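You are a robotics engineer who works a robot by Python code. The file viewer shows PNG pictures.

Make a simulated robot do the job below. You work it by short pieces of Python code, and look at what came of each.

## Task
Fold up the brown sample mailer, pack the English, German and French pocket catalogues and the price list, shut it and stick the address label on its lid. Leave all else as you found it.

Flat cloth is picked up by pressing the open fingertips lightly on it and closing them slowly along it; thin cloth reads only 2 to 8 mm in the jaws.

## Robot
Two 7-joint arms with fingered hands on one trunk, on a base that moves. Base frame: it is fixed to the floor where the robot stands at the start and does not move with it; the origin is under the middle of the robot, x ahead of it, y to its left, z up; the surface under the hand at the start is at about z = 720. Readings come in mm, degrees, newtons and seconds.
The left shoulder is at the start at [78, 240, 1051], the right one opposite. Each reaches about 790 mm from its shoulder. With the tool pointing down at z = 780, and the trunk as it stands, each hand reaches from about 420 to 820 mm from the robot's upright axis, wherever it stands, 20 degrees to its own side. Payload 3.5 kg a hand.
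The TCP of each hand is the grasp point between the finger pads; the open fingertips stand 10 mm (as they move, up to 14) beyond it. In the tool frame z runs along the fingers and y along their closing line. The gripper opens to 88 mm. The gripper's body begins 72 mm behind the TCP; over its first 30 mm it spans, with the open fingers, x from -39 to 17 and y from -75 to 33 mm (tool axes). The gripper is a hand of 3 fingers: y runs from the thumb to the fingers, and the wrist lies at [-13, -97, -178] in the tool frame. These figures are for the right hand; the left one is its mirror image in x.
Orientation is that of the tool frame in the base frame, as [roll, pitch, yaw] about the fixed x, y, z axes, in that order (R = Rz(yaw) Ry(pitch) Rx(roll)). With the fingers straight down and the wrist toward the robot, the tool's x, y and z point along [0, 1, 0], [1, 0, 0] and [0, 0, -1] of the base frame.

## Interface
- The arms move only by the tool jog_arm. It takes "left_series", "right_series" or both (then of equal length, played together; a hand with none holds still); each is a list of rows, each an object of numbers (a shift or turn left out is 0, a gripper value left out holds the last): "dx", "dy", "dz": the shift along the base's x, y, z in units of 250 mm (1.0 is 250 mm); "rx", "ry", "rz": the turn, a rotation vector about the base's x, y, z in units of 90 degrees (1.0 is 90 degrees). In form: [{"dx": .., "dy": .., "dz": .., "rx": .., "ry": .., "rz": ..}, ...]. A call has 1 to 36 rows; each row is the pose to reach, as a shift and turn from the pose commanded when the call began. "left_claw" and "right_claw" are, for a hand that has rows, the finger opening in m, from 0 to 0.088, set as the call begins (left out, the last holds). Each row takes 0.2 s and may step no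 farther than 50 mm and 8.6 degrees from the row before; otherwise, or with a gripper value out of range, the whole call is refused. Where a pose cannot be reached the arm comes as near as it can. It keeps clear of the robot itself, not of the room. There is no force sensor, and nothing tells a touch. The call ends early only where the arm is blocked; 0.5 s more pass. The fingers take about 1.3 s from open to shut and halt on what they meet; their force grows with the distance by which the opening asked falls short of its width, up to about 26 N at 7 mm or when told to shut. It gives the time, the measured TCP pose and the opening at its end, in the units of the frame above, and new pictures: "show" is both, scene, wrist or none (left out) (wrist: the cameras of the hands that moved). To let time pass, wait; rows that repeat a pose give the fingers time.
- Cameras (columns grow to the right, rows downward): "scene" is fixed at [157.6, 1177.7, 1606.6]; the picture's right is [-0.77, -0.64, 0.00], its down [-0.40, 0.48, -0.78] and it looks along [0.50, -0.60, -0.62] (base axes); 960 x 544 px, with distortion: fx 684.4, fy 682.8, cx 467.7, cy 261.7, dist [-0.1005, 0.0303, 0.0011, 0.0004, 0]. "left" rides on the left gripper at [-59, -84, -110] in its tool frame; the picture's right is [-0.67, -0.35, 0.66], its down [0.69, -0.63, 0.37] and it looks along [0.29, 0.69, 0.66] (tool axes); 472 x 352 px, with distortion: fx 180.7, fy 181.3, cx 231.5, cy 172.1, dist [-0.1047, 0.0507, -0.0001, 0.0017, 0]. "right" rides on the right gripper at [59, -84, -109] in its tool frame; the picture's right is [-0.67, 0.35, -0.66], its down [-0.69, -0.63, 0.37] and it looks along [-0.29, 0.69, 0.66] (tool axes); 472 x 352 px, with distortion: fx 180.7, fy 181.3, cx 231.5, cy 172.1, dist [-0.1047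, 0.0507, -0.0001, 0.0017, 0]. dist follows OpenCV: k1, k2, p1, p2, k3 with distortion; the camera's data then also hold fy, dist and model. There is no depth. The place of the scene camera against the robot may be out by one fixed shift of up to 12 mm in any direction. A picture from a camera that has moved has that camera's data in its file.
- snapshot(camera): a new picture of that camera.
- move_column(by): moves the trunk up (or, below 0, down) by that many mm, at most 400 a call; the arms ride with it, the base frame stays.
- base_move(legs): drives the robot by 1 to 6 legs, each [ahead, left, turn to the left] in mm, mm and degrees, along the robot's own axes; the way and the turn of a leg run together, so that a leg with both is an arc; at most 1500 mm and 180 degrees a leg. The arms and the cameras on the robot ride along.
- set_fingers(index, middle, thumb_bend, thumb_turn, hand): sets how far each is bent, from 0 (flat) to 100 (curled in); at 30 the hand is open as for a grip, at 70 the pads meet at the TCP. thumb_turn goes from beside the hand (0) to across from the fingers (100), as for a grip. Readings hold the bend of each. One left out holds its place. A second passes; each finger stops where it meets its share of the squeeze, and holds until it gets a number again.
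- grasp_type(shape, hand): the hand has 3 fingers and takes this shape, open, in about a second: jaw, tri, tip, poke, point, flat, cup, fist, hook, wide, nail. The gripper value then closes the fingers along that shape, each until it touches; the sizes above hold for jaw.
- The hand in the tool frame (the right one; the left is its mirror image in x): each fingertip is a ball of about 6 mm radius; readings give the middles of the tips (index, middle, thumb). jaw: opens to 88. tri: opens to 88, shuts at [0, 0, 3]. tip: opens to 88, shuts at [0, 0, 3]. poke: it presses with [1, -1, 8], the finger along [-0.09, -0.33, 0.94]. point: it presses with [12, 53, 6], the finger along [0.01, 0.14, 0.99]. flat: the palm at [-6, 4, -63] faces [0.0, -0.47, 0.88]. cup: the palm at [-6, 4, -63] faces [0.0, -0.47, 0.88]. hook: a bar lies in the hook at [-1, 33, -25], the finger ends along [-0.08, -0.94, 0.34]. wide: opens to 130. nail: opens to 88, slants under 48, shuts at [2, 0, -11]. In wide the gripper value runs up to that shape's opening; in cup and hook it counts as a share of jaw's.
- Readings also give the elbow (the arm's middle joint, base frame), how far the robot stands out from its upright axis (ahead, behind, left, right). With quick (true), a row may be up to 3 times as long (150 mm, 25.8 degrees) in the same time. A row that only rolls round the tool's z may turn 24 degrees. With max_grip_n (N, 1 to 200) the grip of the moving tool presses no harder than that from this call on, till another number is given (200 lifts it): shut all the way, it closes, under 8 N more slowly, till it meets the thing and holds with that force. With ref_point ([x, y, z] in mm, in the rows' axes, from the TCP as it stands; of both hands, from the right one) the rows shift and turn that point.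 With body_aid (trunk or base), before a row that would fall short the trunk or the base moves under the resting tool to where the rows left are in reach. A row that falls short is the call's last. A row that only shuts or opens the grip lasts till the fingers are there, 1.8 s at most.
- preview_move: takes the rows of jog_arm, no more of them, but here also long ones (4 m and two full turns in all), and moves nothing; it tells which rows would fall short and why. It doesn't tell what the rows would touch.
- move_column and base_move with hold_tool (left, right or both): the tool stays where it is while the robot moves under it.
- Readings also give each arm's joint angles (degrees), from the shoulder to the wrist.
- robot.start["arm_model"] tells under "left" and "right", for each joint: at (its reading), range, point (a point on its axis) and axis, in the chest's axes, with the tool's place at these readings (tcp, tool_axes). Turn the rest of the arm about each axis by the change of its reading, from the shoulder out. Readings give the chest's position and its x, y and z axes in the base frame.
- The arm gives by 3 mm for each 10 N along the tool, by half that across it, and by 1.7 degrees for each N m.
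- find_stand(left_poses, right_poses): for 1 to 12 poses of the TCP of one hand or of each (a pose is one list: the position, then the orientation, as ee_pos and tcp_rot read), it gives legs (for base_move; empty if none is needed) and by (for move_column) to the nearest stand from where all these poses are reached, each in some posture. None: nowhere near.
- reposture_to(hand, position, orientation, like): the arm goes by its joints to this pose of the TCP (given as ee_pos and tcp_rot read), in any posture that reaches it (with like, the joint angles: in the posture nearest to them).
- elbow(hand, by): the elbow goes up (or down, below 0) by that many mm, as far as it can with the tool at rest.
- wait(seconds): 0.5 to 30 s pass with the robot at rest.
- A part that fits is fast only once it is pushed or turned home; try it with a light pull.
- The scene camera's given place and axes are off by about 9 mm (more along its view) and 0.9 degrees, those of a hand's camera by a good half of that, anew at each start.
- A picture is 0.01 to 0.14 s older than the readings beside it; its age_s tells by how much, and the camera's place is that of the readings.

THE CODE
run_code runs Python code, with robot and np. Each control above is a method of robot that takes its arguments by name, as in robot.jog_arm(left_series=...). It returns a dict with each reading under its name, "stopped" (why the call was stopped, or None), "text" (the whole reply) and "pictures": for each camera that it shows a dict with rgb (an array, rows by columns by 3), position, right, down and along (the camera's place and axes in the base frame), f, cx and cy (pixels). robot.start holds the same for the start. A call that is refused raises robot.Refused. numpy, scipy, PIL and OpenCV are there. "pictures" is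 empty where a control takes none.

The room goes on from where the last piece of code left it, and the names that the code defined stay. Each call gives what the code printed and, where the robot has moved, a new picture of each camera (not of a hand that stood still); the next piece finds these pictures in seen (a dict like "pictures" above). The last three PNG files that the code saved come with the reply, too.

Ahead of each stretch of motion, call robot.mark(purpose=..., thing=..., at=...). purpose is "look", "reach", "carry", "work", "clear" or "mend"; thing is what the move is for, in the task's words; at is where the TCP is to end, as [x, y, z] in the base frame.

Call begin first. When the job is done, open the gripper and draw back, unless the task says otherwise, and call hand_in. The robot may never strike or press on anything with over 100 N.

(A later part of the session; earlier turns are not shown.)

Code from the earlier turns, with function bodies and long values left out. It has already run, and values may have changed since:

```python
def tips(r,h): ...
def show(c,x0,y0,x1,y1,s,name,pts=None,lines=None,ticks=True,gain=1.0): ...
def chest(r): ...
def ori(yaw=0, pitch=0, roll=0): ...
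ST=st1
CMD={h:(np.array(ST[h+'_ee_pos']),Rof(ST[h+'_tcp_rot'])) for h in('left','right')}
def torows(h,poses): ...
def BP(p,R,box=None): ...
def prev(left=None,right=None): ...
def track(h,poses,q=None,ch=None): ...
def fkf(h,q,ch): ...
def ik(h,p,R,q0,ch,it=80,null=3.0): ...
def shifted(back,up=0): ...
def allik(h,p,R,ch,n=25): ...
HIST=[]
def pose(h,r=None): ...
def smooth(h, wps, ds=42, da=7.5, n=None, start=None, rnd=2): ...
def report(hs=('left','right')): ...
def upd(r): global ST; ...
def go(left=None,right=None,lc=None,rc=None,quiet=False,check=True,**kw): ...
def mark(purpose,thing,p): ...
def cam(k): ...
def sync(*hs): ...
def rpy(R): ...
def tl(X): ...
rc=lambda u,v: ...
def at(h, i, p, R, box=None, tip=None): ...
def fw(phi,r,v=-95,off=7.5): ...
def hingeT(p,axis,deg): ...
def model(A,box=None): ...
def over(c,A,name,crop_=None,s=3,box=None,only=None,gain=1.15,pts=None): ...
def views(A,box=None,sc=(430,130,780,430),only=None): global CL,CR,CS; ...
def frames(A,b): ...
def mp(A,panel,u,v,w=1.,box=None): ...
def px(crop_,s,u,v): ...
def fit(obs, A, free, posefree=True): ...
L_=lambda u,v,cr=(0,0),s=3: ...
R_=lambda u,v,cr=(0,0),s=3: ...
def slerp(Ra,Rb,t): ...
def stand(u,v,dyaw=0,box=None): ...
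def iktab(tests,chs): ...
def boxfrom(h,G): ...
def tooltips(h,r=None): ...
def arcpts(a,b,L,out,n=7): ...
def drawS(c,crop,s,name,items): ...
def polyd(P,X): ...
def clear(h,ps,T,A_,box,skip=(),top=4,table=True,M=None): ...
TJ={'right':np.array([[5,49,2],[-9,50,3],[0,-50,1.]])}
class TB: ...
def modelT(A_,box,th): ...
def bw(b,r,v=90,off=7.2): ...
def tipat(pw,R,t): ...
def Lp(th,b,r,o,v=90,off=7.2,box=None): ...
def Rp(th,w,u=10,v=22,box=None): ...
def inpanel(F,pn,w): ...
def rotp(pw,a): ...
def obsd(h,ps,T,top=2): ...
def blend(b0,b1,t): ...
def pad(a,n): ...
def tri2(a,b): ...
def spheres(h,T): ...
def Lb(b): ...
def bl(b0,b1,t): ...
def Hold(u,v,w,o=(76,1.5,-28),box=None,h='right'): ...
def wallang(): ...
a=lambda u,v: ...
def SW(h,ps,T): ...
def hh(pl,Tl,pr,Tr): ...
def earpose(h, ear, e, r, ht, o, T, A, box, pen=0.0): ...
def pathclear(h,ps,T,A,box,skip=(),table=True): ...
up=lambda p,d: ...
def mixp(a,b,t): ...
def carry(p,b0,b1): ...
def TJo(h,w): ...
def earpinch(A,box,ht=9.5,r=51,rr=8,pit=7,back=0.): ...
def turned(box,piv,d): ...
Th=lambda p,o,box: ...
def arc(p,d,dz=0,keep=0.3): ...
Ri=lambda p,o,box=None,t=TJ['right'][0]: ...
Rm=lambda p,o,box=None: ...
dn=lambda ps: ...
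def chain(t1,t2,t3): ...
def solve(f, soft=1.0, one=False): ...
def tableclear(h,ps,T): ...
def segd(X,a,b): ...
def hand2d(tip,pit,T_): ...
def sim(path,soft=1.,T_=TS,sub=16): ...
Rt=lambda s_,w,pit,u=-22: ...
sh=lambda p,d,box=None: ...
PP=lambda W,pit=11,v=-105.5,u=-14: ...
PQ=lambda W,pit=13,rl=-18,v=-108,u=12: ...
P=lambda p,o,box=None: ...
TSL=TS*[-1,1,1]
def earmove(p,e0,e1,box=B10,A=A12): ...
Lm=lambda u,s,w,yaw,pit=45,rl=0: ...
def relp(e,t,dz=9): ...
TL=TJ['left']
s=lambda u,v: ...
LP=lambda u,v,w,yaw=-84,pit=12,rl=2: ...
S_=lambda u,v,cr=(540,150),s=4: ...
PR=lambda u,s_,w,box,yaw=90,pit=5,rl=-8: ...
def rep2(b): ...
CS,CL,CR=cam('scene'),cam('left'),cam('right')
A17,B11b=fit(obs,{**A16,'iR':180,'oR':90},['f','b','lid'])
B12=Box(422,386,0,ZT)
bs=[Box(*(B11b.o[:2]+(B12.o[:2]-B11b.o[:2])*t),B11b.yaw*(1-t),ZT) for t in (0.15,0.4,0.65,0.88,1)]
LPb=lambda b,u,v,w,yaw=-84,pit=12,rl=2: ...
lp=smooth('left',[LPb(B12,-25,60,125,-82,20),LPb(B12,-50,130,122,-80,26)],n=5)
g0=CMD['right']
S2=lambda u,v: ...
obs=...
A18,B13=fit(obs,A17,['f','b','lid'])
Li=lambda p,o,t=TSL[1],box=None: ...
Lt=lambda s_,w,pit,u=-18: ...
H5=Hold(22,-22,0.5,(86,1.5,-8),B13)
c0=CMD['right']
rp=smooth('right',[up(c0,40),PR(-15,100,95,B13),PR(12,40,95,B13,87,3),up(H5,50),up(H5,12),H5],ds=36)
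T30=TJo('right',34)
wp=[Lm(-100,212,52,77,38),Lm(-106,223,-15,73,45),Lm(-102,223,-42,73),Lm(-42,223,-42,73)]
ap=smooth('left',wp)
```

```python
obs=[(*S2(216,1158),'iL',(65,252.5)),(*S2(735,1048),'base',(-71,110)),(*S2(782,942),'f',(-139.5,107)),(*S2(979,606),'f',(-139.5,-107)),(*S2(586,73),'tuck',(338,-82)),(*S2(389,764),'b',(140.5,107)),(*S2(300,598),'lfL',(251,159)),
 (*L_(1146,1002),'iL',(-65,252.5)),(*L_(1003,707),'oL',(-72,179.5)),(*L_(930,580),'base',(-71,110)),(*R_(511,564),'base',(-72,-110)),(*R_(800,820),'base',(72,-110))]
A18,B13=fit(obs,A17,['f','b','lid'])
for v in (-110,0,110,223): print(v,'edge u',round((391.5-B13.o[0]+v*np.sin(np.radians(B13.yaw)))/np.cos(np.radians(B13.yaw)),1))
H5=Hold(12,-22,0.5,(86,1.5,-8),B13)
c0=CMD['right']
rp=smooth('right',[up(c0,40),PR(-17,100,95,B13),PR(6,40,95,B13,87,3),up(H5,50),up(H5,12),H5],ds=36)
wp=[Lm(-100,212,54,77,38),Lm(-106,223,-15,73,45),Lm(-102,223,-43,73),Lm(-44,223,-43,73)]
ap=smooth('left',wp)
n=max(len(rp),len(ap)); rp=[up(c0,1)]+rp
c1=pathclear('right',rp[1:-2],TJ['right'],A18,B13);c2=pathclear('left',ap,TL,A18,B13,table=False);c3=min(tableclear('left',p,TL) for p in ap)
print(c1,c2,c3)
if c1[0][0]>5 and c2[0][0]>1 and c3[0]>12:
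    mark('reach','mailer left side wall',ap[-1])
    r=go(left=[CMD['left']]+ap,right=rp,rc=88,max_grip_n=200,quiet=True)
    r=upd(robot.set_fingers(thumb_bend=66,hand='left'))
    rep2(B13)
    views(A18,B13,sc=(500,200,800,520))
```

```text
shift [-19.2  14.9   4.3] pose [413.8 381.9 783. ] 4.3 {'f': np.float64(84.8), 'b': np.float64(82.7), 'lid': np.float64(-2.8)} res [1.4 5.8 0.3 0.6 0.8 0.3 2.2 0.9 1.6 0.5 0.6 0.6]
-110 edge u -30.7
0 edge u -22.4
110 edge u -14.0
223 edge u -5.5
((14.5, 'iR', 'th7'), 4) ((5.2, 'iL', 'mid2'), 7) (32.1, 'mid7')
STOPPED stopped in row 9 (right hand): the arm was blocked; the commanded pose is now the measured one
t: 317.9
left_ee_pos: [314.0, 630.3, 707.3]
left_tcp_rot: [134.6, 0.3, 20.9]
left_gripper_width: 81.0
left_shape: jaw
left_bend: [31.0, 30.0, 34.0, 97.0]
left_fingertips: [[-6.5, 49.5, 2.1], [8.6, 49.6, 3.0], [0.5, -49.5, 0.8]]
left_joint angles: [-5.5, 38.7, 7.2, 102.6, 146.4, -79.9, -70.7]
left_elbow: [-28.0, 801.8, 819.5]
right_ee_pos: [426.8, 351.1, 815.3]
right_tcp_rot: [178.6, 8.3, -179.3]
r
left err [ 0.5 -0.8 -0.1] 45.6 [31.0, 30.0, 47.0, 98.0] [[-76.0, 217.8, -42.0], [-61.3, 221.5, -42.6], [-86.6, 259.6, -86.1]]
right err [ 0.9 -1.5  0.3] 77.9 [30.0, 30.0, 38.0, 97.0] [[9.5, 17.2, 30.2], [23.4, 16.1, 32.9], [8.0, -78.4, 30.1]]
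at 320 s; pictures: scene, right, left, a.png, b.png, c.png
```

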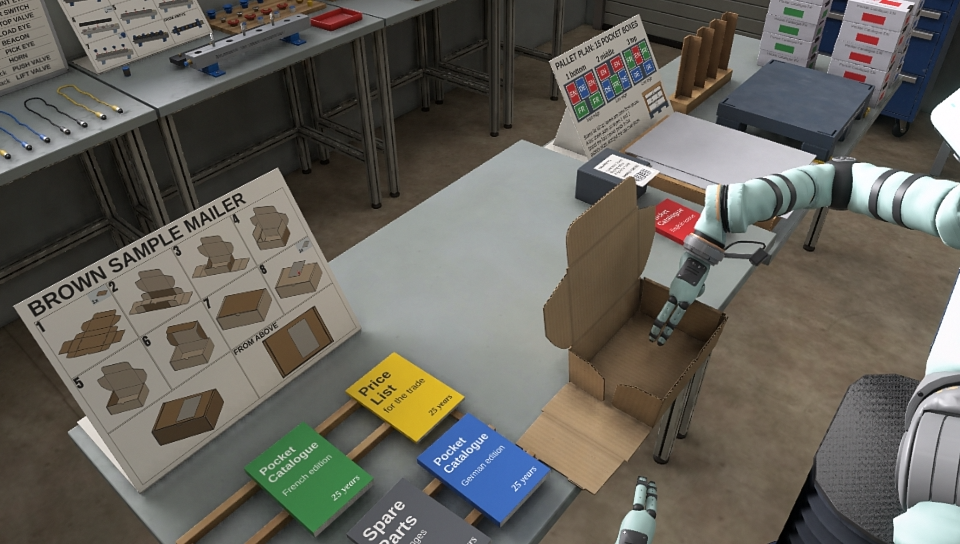

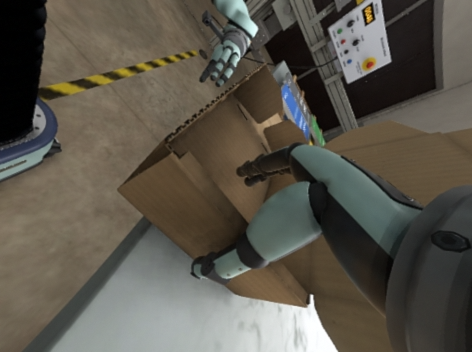

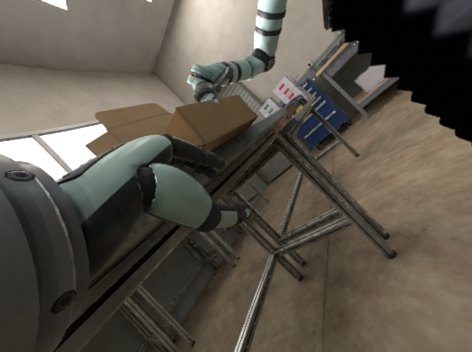

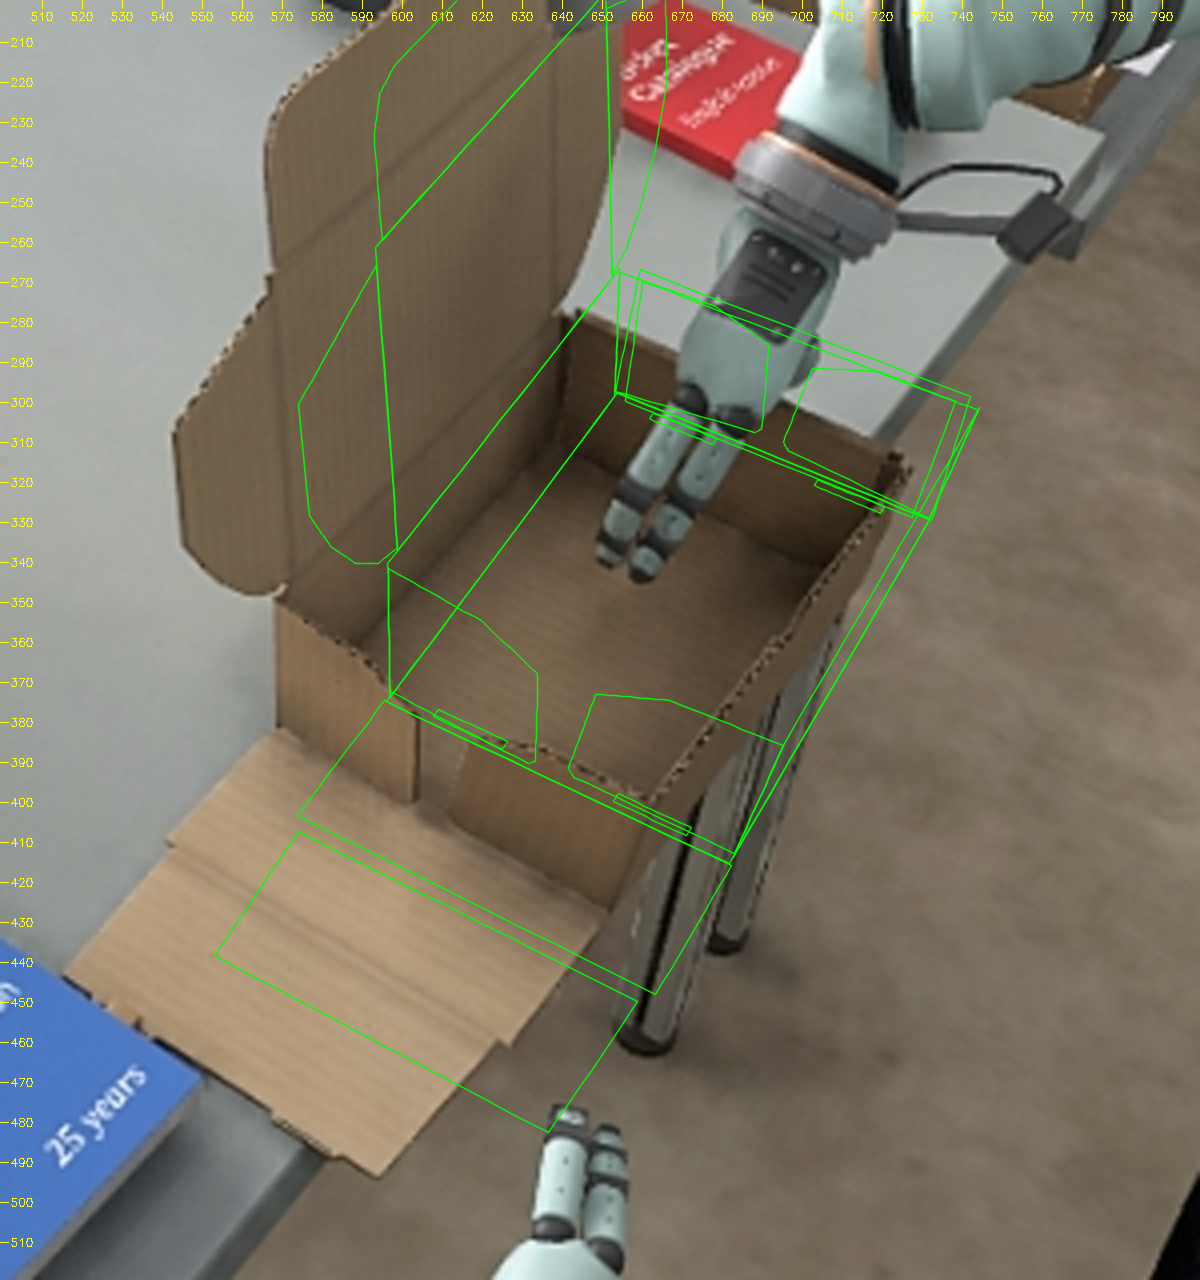

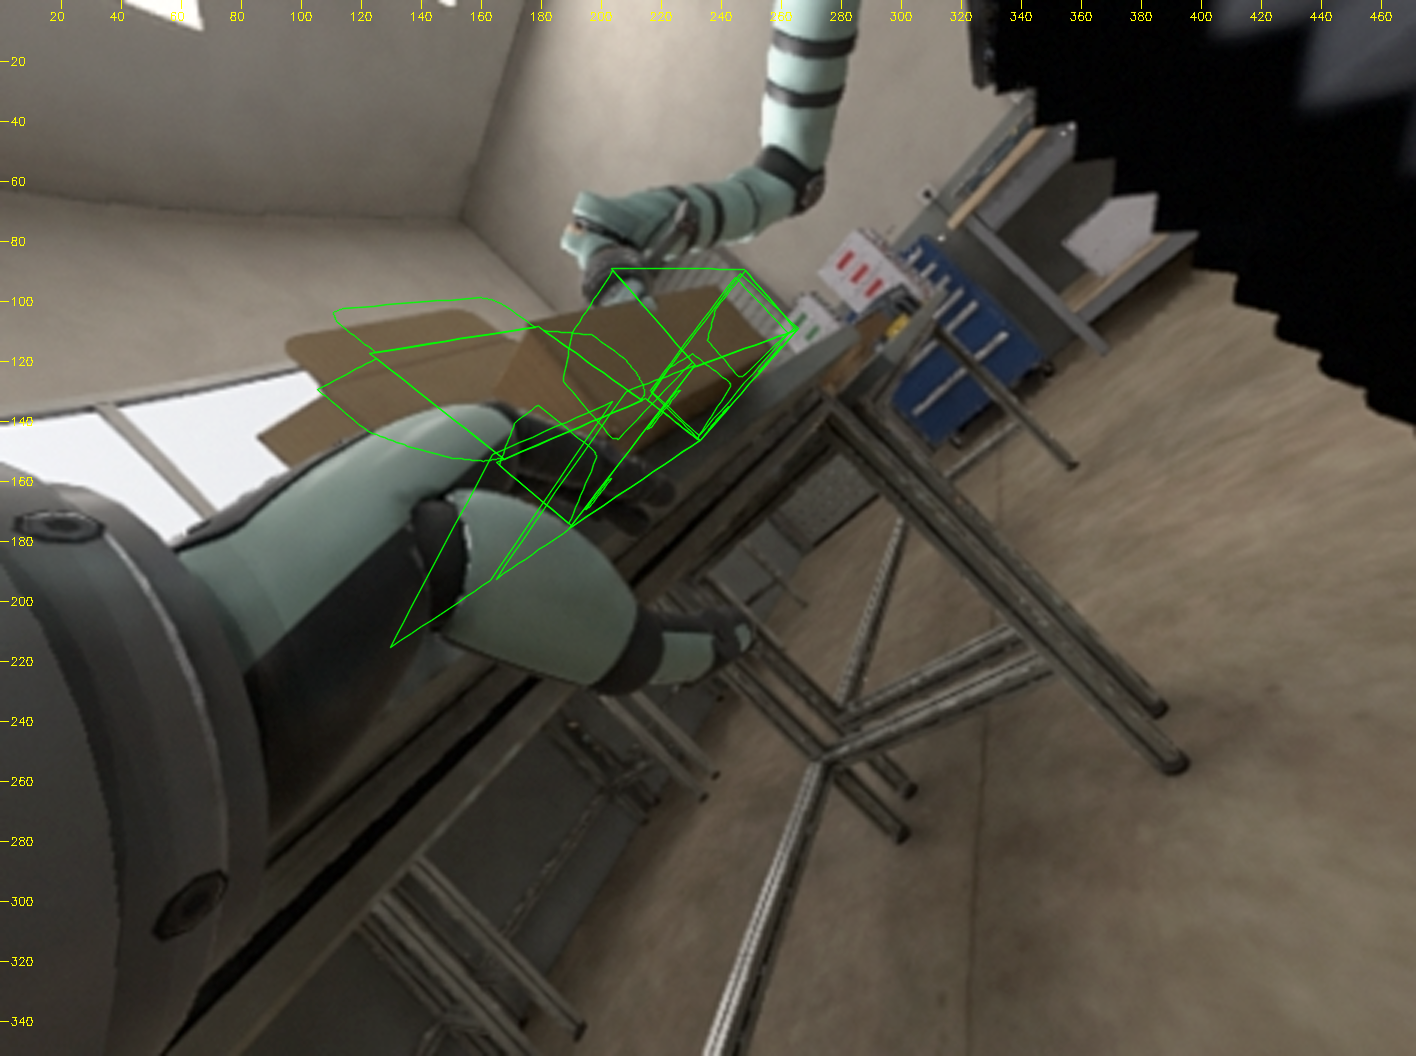

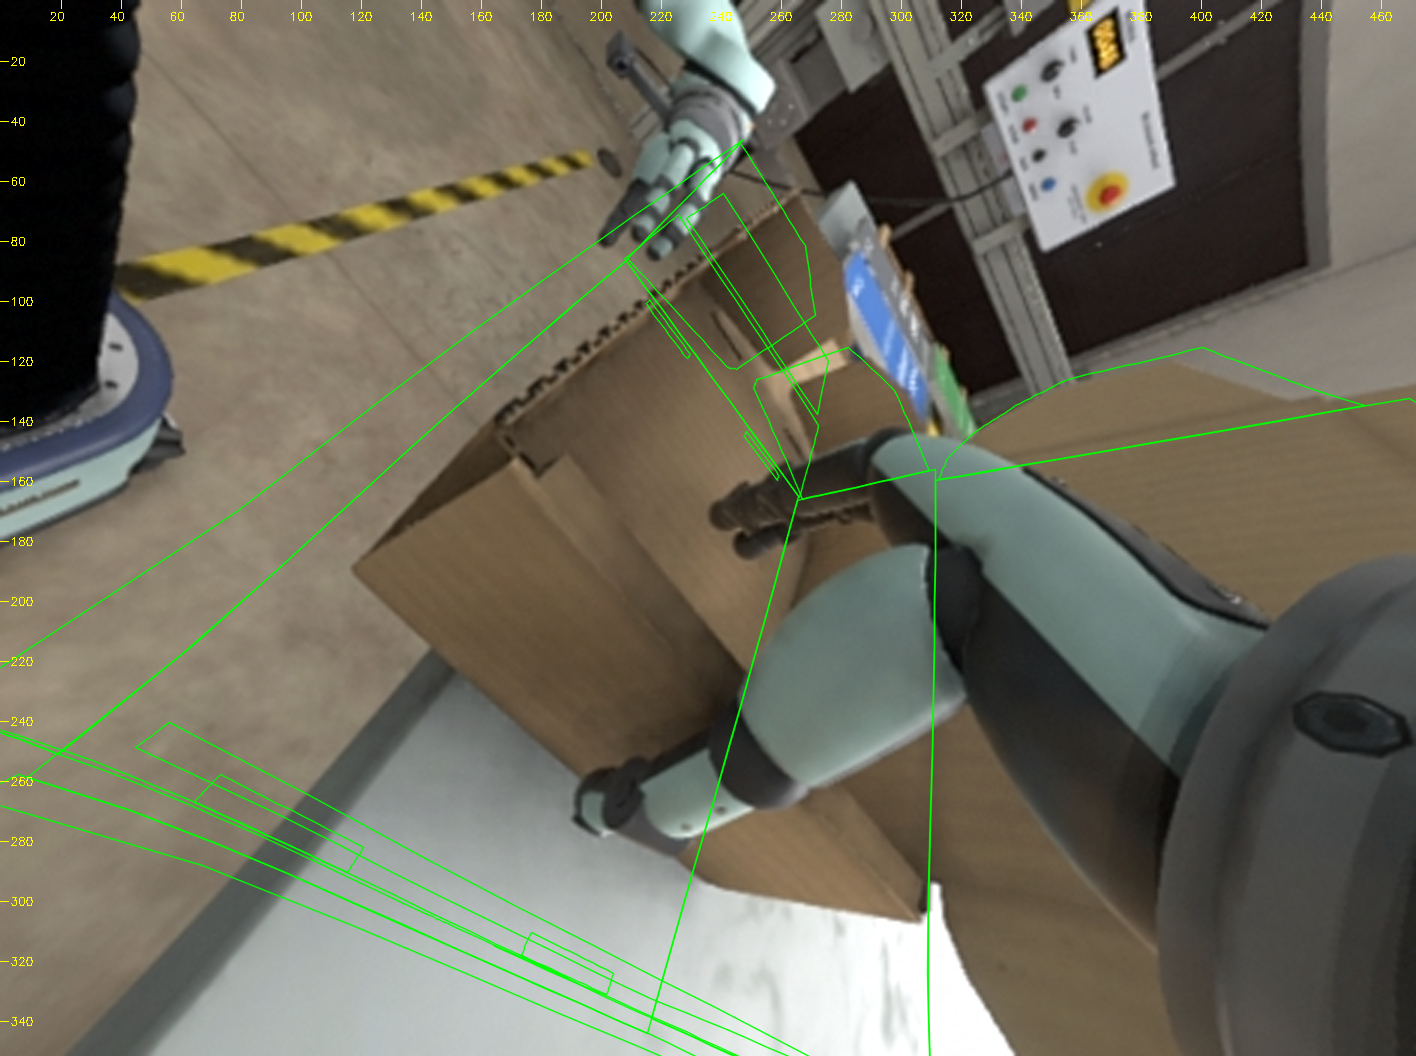

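```python
S3=lambda u,v:S_(u,v,(500,200),4)
obs=[(*S3(63,973),'iL',(65,252.5)),(*S3(378,1177),'iL',(-65,252.5)),(*S3(511,1047),'oL',(-72,179.5)),(*S3(166,842),'oL',(72,179.5)),(*S3(610,910),'base',(-71,110)),(*S3(652,800),'f',(-139.5,107)),(*S3(912,468),'f',(-139.5,-107)),(*S3(276,596),'b',(140.5,107)),(*S3(173,432),'lfL',(251,159)),
 (*R_(352,570),'base',(-72,-110)),(*R_(712,885),'base',(72,-110))]
A18,B14=fit(obs,A17,['f','b','lid'])
for v in (-110,0,110,223): print(v,'edge u',round((391.5-B14.o[0]+v*np.sin(np.radians(B14.yaw)))/np.cos(np.radians(B14.yaw)),1))
rep2(B14)
print(clear('right',pose('right'),TJ['right'],A18,B14,top=4))
print(B14.W((65,255.5,0)),B14.W((-65,255.5,0)))
for h in HIST[-3:]: print(h['t'],h['right_ee_pos'],h['right_gripper_width'],h['stopped'])
over(CS,A18,'a.png',(480,200,780,520),4,B14,None)
show(CS,490,400,620,510,9,'b.png',gain=1.3)
show(CS,630,265,740,355,10,'c.png',gain=1.9)
```

```text
shift [-3.3 60.3 -0.1] pose [429.7 427.3 783. ] -0.1 {'f': np.float64(84.4), 'b': np.float64(83.2), 'lid': np.float64(-2.1)} res [1.3 0.5 1.1 1.2 3.6 0.9 0.5 1.  0.5 0.7 1.1]
-110 edge u -38.0
0 edge u -38.2
110 edge u -38.5
223 edge u -38.7
left err [ 0.6 -0.8 -0.1] 45.6 [31.0, 30.0, 47.0, 98.0] [[-108.5, 165.8, -42.0], [-94.1, 170.6, -42.6], [-122.4, 206.6, -86.1]]
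right err [ 1.  -1.4  0.3] 77.9 [30.0, 30.0, 38.0, 97.0] [[-7.7, -27.6, 30.2], [6.3, -27.6, 32.9], [-1.7, -123.0, 30.1]]
[(-5.7, 'oR', 'th3'), (0.2, 'iR', 'th3'), (2.7, 'feR', 'th4'), (11.0, 'beR', 'th5')]
[495.29778861 682.65559227 783.        ] [365.29813306 682.95485461 783.        ]
313.6 [396.5, 274.0, 802.8] 4.1 None
317.9 [426.8, 351.1, 815.3] 81.0 stopped in row 9 (right hand): the arm was blocked; the commanded pose is now the measured one
319.7 [427.8, 349.7, 815.6] 77.9 None
at 320 s; pictures: a.png, b.png, c.png
```

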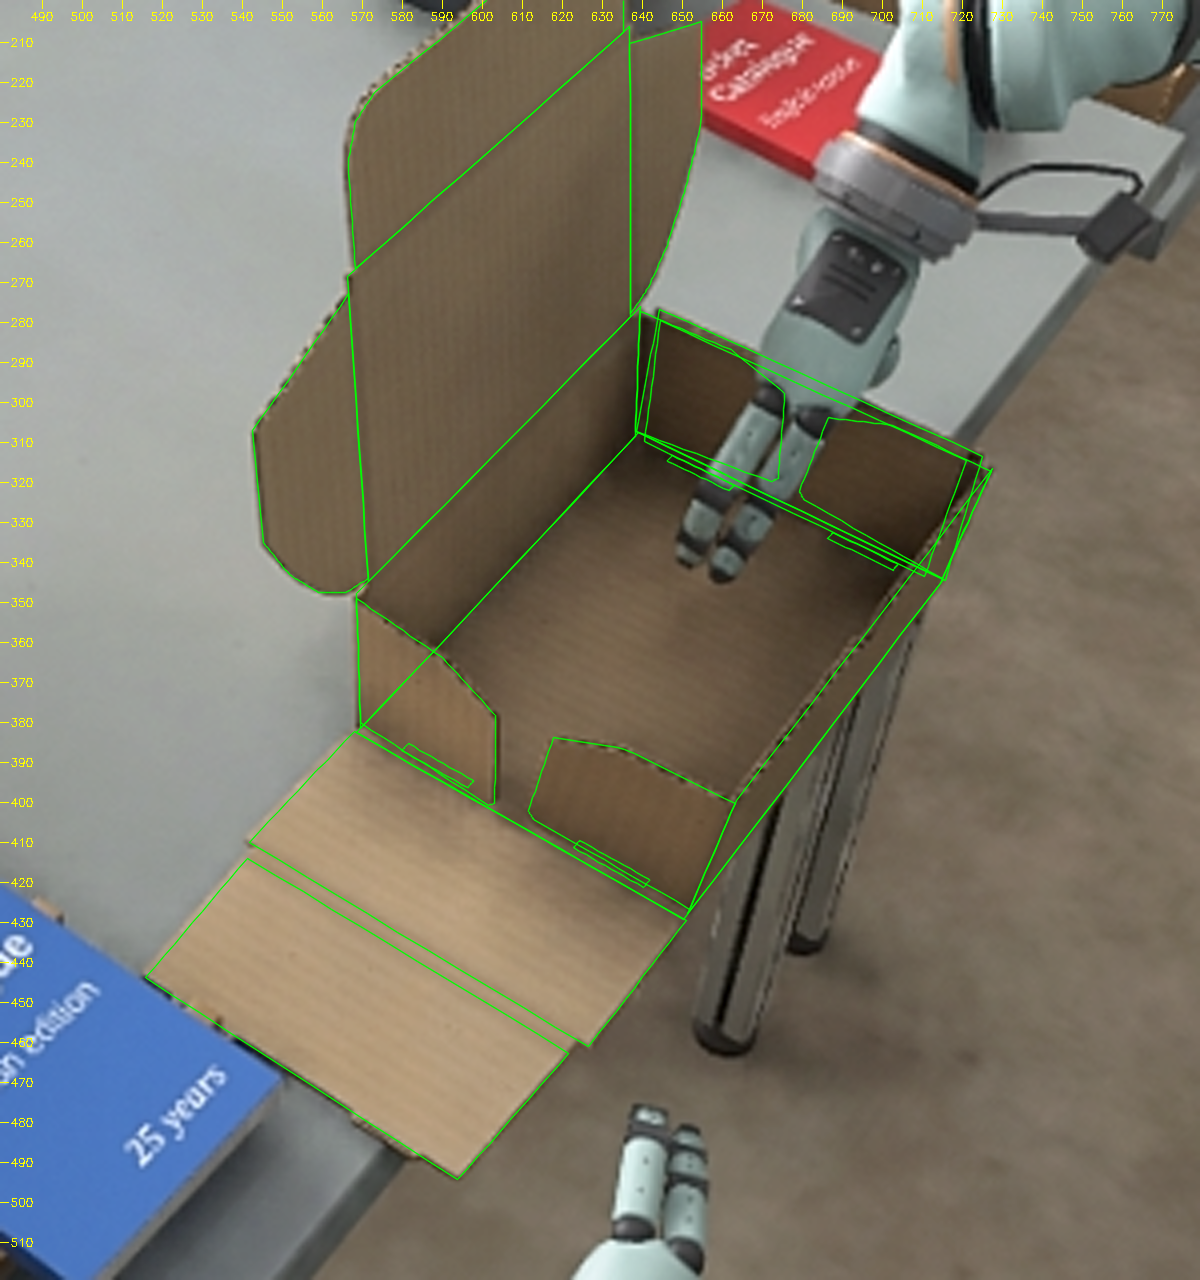

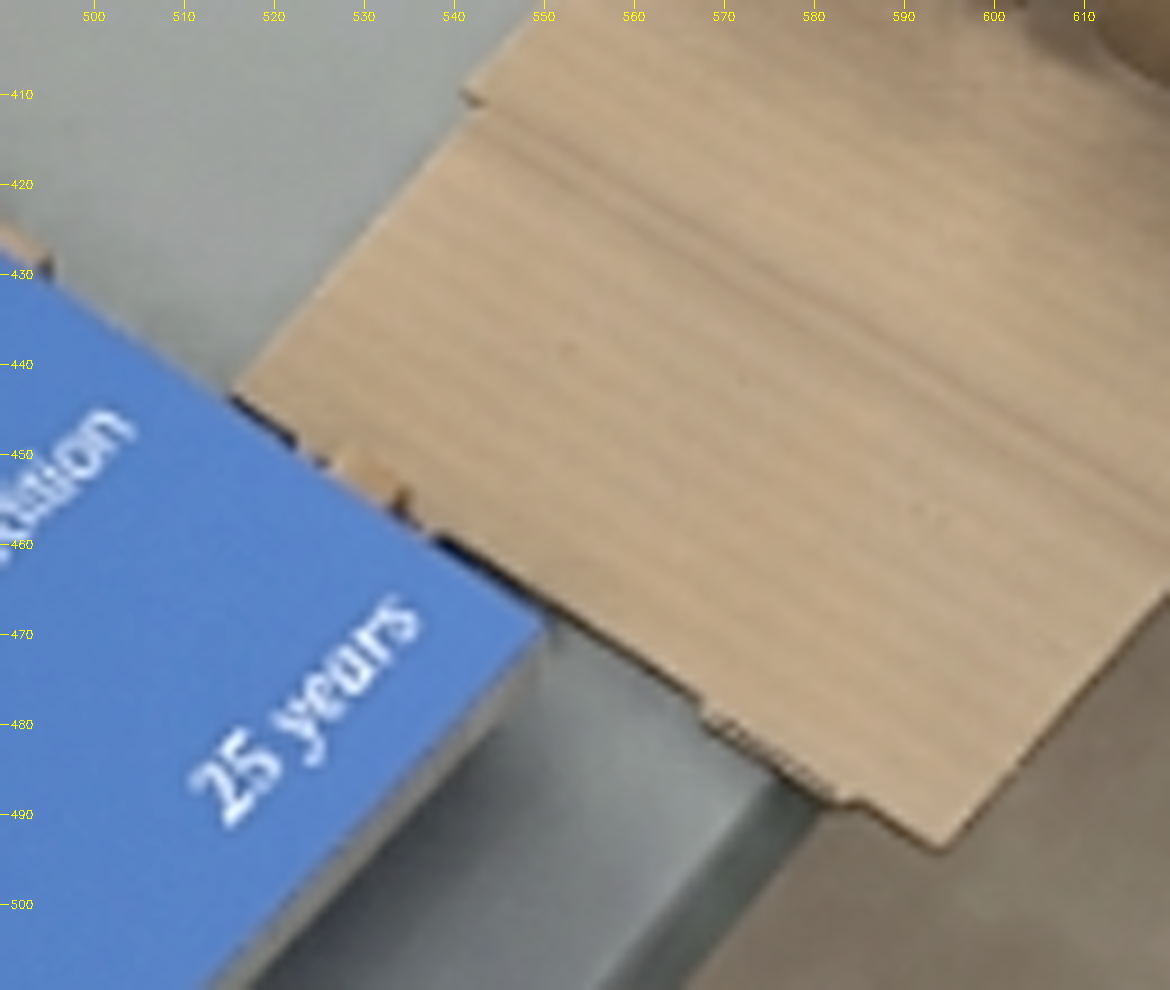

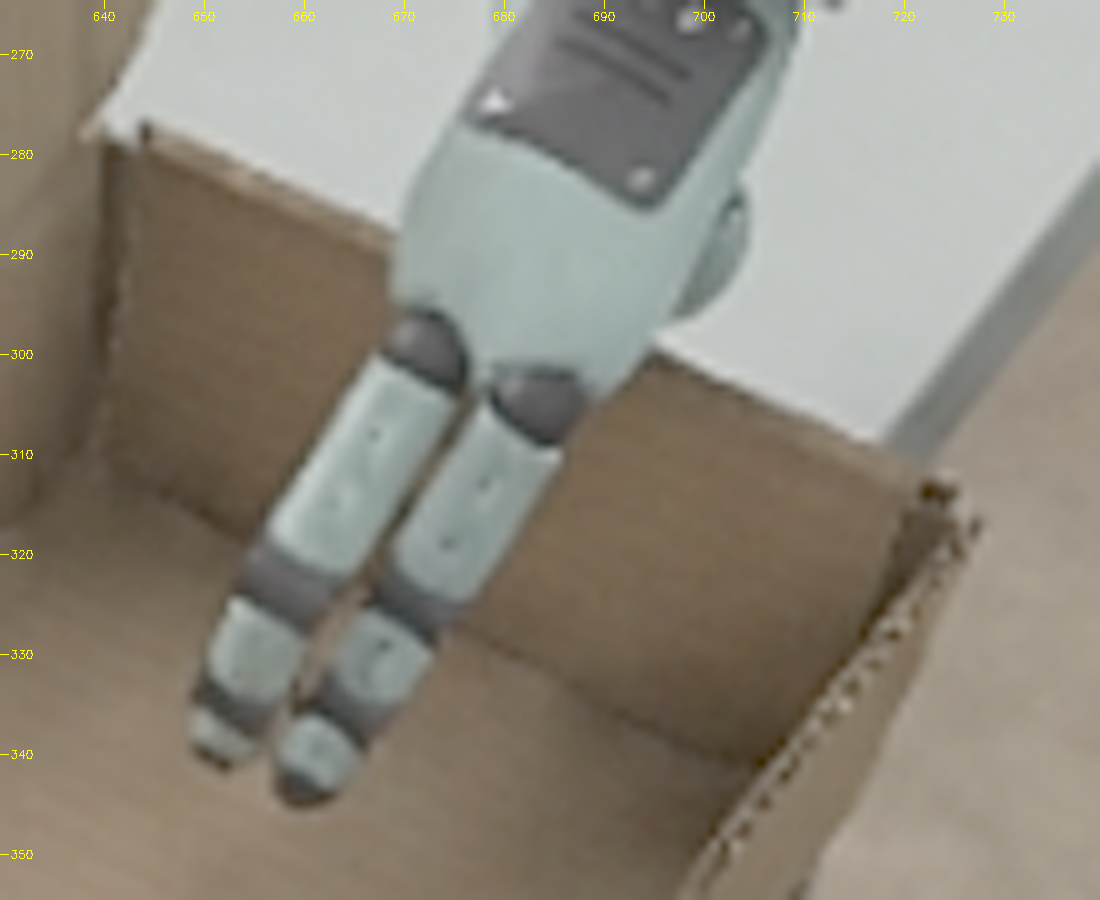

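```python
Li=lambda p,o,t=TSL[1],box=None:tipat((box or B14).W(p),(box or B14).R@ori(*o),t)
Lt=lambda s_,w,pit,u=-22:Li((u,s_,w),(-90,pit,0),TSL[2])
H5=Hold(2,-22,0.5,(86,1.5,-8),B14)
c0=CMD['right']
rp=smooth('right',[sh(c0,(0,-5,10),B14),sh(c0,(0,-6,68),B14),up(H5,100),up(H5,55),up(H5,12),H5],ds=30)
for i,p in enumerate(rp): print(i,B14.L(p[0]).round(0),clear('right',p,TJ['right'],A18,B14,top=2))
ap=smooth('left',[Lm(-85,215,-43,73),Lm(-52,223,-43,73)],n=4)
raise_=[Lm(*x) for x in [(-52,220,-15,73),(-52,213,13,73),(-48,201,41,75),(-40,182,67,79),(-30,156,87,84),(-20,127,97,89),(-12,99,96,90)]]+[Lt(118.5,41,45)]
for i,p in enumerate(ap+raise_): print(i,clear('left',p,TSL,A18,B14,skip=('oL','iL'),table=False,top=2),tableclear('left',p,TSL),obsd('left',p,TSL,2),hh(p,TSL,H5,TJ['right'])[0])
print(prev(left=pad(ap,len(rp))+raise_,right=pad(rp,len(rp)+len(raise_))))
for p in (ap[-1],raise_[2],raise_[4],raise_[-1]):
    q,e,pts=ik('left',*p,ST['left_joint angles'],chest(ST)); print(q.round(),round(e,1),pts[3].round(),pts[5].round())
```

```text
0 [ -3. -81.  49.] [(4.5, 'oR', 'th4'), (10.0, 'iR', 'th4')]
1 [ -3. -82.  79.] [(15.6, 'oR', 'th7'), (21.9, 'iR', 'th7')]
2 [ -1. -64.  99.] [(20.0, 'oR', 'th7'), (21.6, 'iR', 'th7')]
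3 [  1. -35.  99.] [(25.3, 'iR', 'th7'), (29.5, 'oR', 'th7')]
4 [  2. -22.  76.] [(24.8, 'iR', 'th7'), (31.2, 'oR', 'th7')]
5 [  2. -22.  46.] [(24.6, 'iR', 'th7'), (28.8, 'feR', 'th7')]
6 [  2. -22.  17.] [(6.4, 'base', 'th7'), (8.4, 'table', 'th7')]
7 [  2. -22.   2.] [(-6.5, 'base', 'mid7'), (-6.4, 'table', 'th7')]
0 [(82.3, 'base', 'mid7'), (84.8, 'f', 'mid7')] (46.9, 'mid7') [(72.2, 'bar', 'mid1'), (98.7, 'german', 'mid1')] 175.9
1 [(99.9, 'base', 'idx7'), (102.6, 'f', 'idx7')] (39.6, 'mid7') [(57.9, 'bar', 'mid3'), (84.3, 'german', 'mid2')] 192.2
2 [(108.3, 'base', 'idx7'), (111.1, 'f', 'idx7')] (19.4, 'mid7') [(34.9, 'bar', 'mid3'), (61.3, 'german', 'mid3')] 196.0
3 [(110.9, 'base', 'idx7'), (113.9, 'f', 'idx7')] (7.3, 'mid7') [(22.5, 'bar', 'mid3'), (48.8, 'german', 'mid3')] 195.3
4 [(100.7, 'base', 'idx7'), (103.6, 'feL', 'idx7')] (7.3, 'mid7') [(23.3, 'bar', 'mid3'), (49.6, 'german', 'mid3')] 188.4
5 [(93.3, 'base', 'idx7'), (94.8, 'feL', 'idx7')] (12.6, 'mid7') [(37.5, 'bar', 'mid4'), (55.0, 'german', 'mid3')] 180.2
6 [(82.8, 'feL', 'idx7'), (85.1, 'f', 'idx7')] (28.5, 'th7') [(38.7, 'bar', 'th6'), (56.3, 'grey', 'wrist')] 167.6
7 [(64.0, 'feL', 'idx7'), (69.9, 'f', 'idx7')] (27.0, 'th7') [(34.4, 'bar', 'th5'), (50.6, 'grey', 'wrist')] 150.3
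8 [(42.3, 'feL', 'idx7'), (55.0, 'f', 'idx7')] (38.1, 'th7') [(47.9, 'bar', 'th4'), (50.6, 'grey', 'wrist')] 128.2
9 [(26.8, 'feL', 'idx7'), (42.8, 'beL', 'mid7')] (46.9, 'th7') [(52.2, 'german', 'wrist'), (60.7, 'grey', 'wrist')] 103.7
10 [(24.8, 'feL', 'idx7'), (37.6, 'beL', 'th7')] (45.9, 'th7') [(49.7, 'german', 'fl2'), (61.9, 'bar', 'fl2')] 77.2
11 [(0.8, 'feL', 'th7'), (23.9, 'beL', 'th7')] (35.0, 'th7') [(38.6, 'german', 'fl2'), (51.0, 'bar', 'fl2')] 50.2
every row is in reach
left fingertips at the last pose, as now bent (base frame): [[408.0, 502.0, 868.0], [423.0, 501.0, 868.0], [409.0, 545.0, 824.0]]
right fingertips at the last pose, as now bent (base frame): [[431.0, 453.0, 782.0], [445.0, 452.0, 783.0], [428.0, 358.0, 782.0]]
[   9.   34.   18.   84.  150. -107.  -57.] 0.2 [ 44. 781. 795.] [315. 873. 764.]
[   9.   39.   19.   99.  150. -100.  -46.] 0.2 [ 46. 803. 811.] [326. 853. 848.]
[  20.   42.   12.   99.  153. -101.  -39.] 0.2 [101. 809. 825.] [380. 814. 894.]
[ 30.  37.   1.  97. 146. -97. -39.] 0.2 [152. 776. 817.] [426. 733. 892.]
at 322 s; pictures: scene
```

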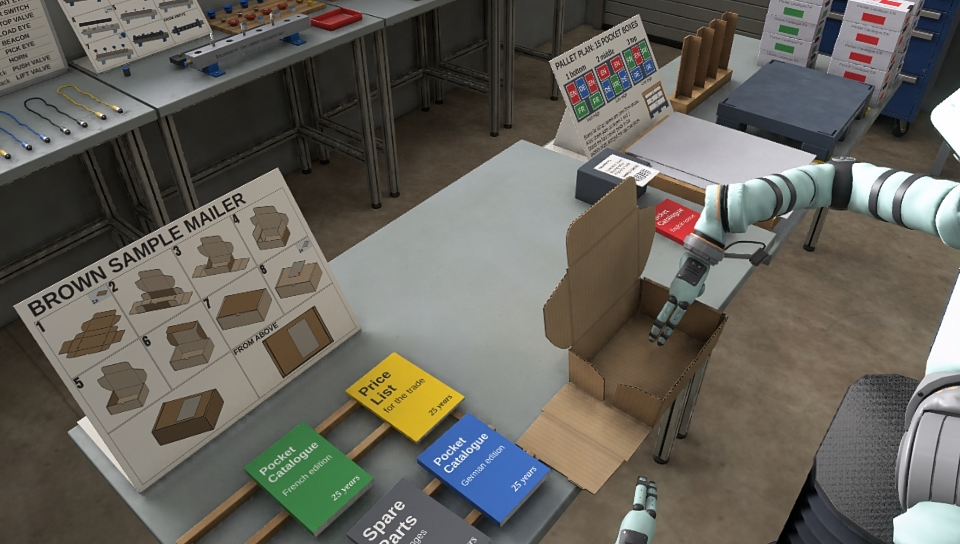

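```python
mark('reach','mailer left side wall',ap[-1])
r=go(left=[CMD['left']]*3+ap,right=[sh(c0,(0,-5,4),B14)]+rp,quiet=True)
rep2(B14)
views(A18,B14,sc=(480,220,780,540))
```

```text
left err [ 0.4 -1.  -1.3] 45.6 [31.0, 30.0, 47.0, 98.0] [[-66.5, 218.0, -44.5], [-51.9, 221.8, -44.9], [-77.2, 260.2, -88.2]]
right err [-1.2 -0.4  4.1] 82.7 [30.0, 30.0, 34.0, 98.0] [[-1.0, 28.0, 4.0], [14.0, 27.6, 5.7], [-1.5, -72.9, 4.4]]
at 325 s; pictures: scene, right, left, a.png, b.png, c.png
```

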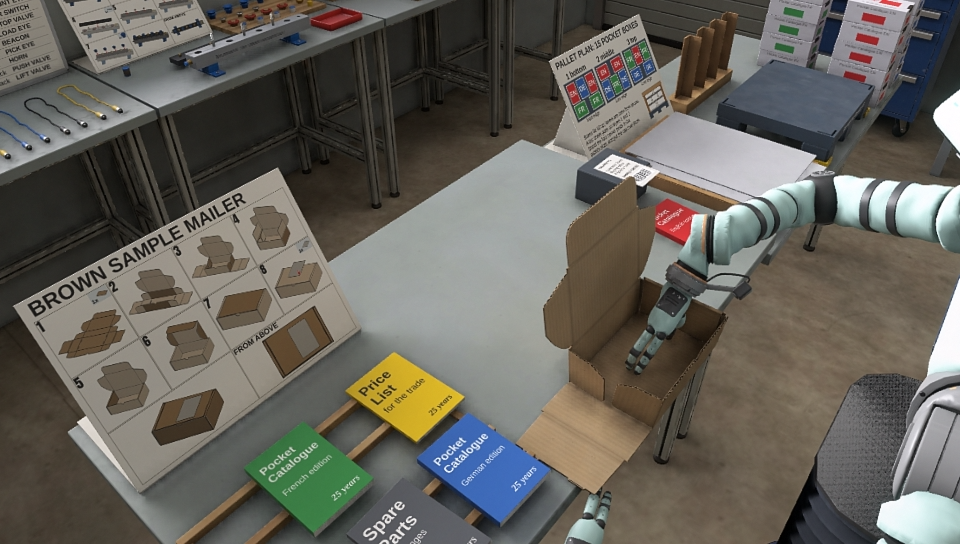

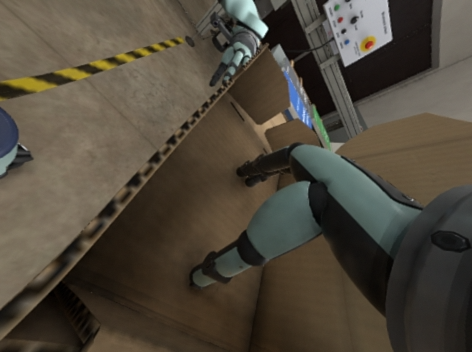

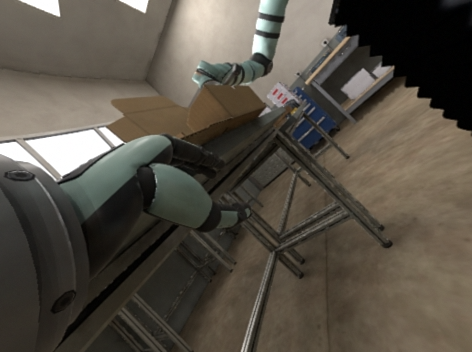

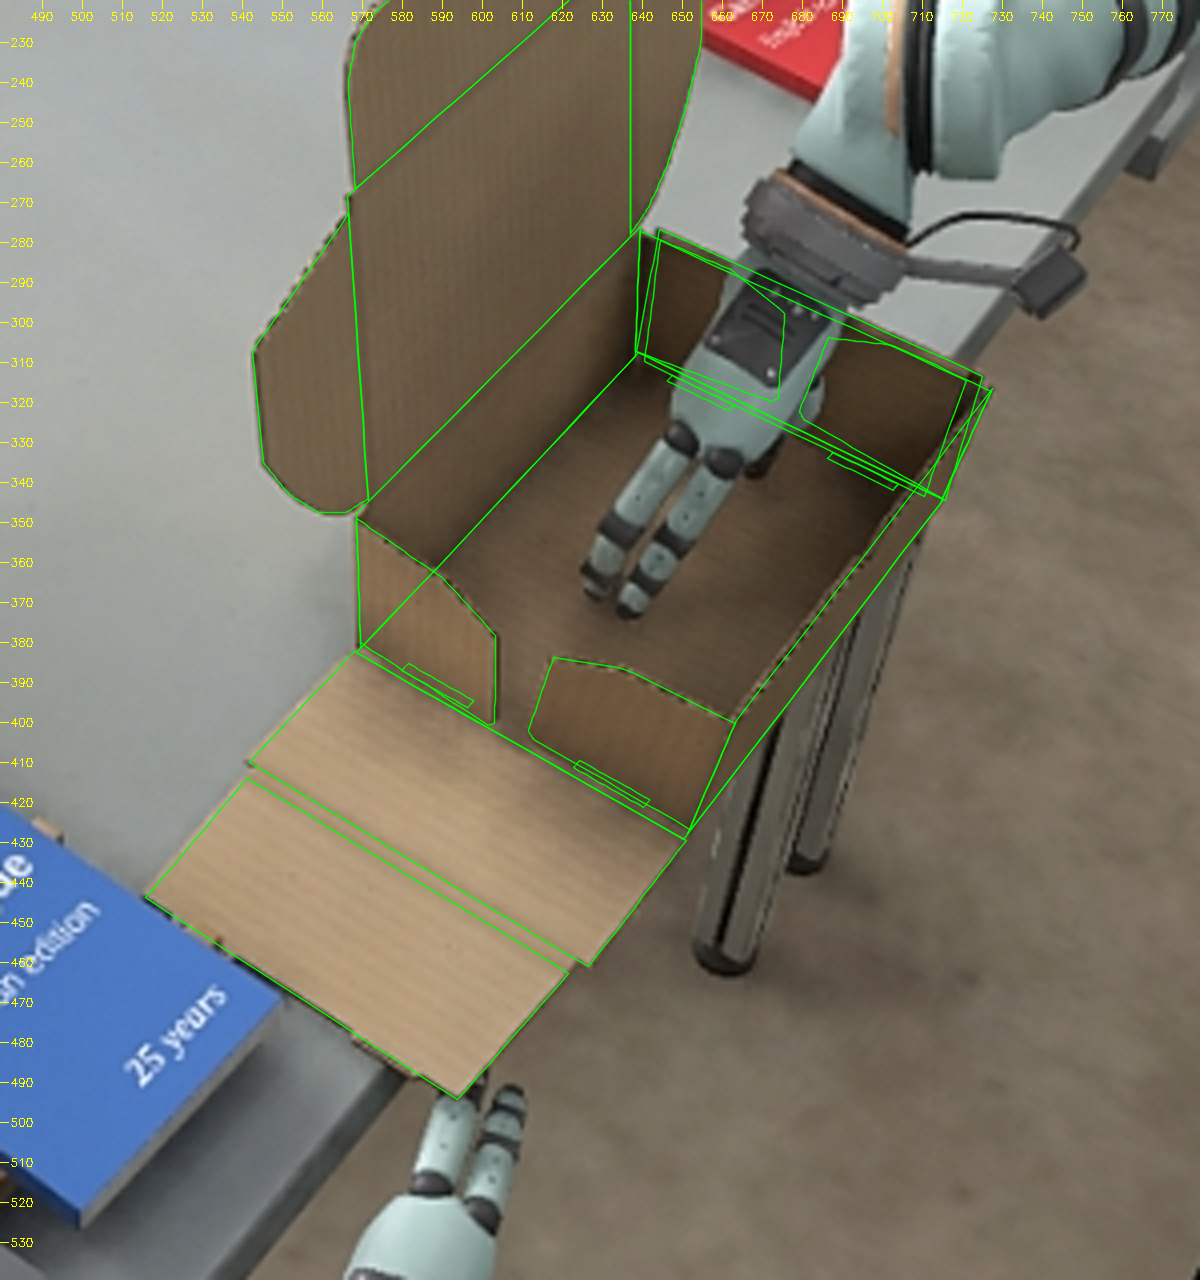

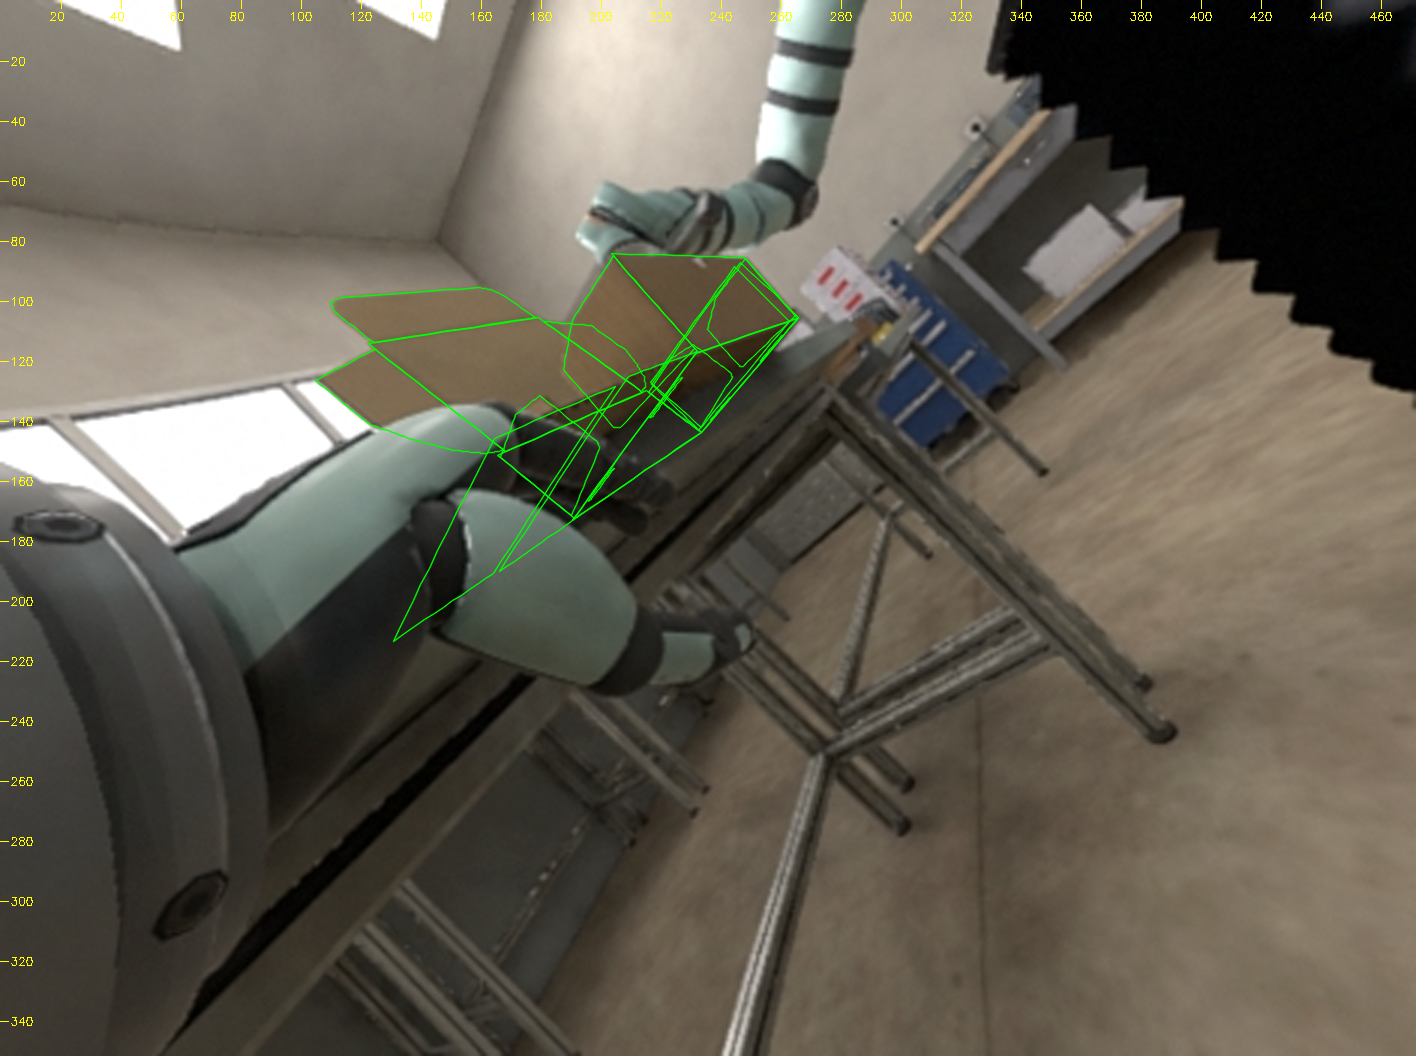

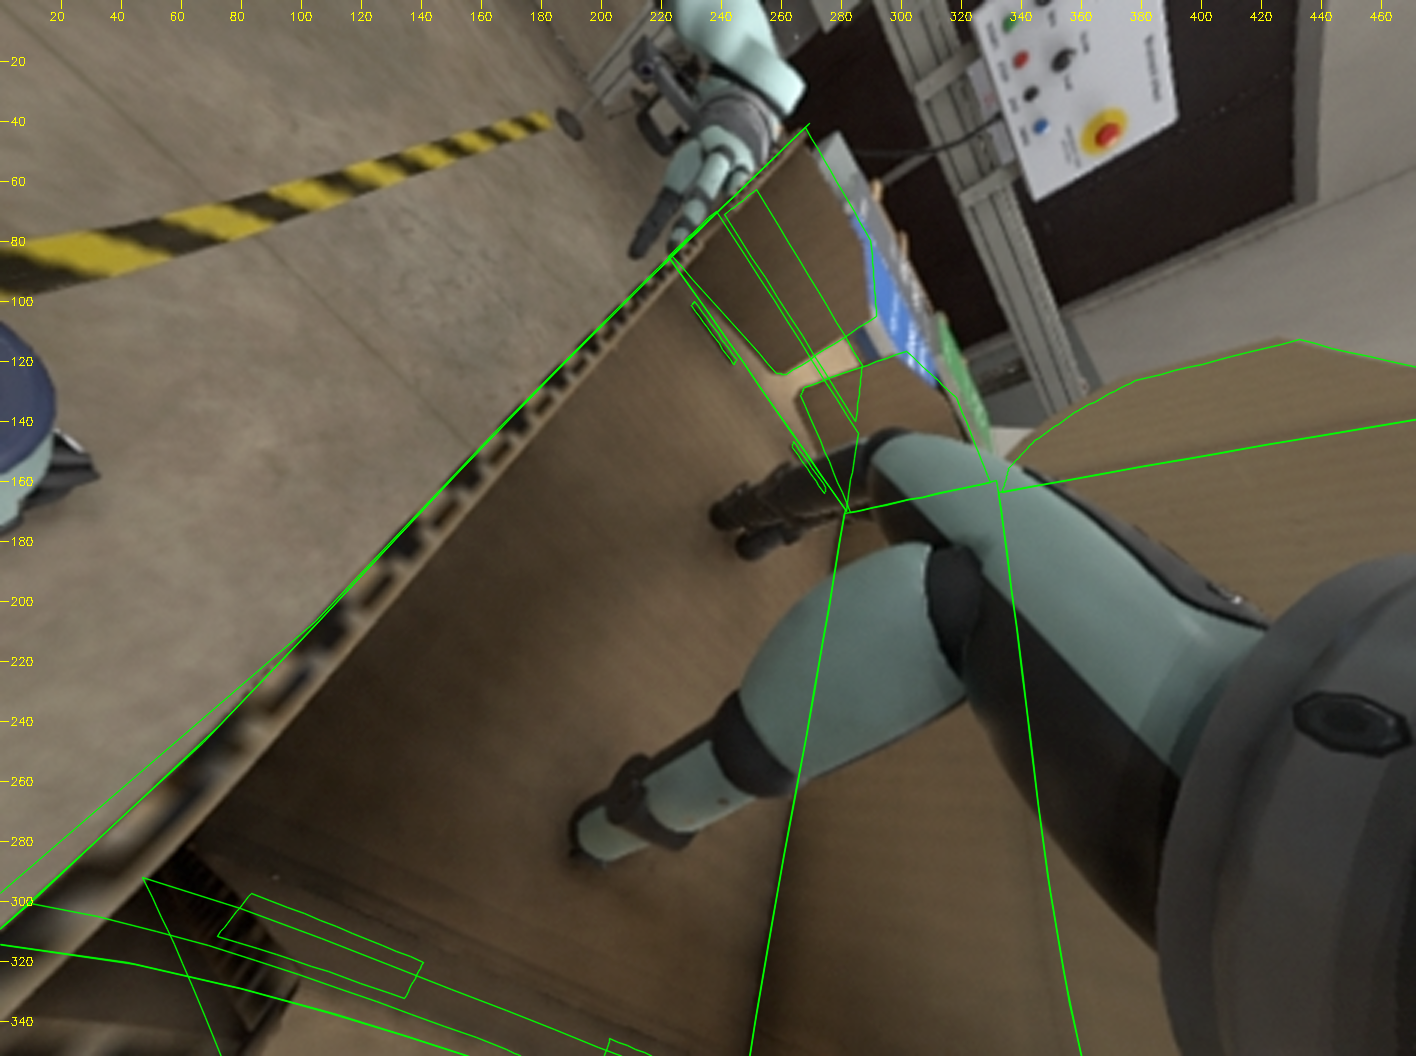

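```python
mark('work','mailer left side wall',raise_[-1])
r=go(left=raise_[:-1]+[mixp(raise_[-2],raise_[-1],0.6),raise_[-1]],quiet=True)
rep2(B14)
A19={**A18,'oL':88,'iL':85,'feL':90,'beL':90}
views(A19,B14,sc=(480,220,780,540))
```

```text
left err [ 0.6 -0.6  0.5] 46.6 [30.0, 29.0, 47.0, 98.0] [[-21.7, 75.0, 86.5], [-6.5, 72.9, 86.8], [-20.4, 117.6, 41.7]]
right err [-0.2 -1.7  5.4] 80.3 [30.0, 30.0, 35.0, 98.0] [[0.1, 26.7, 5.0], [14.0, 26.3, 7.1], [-0.6, -74.2, 4.9]]
at 328 s; pictures: scene, right, left, a.png, b.png, c.png
```

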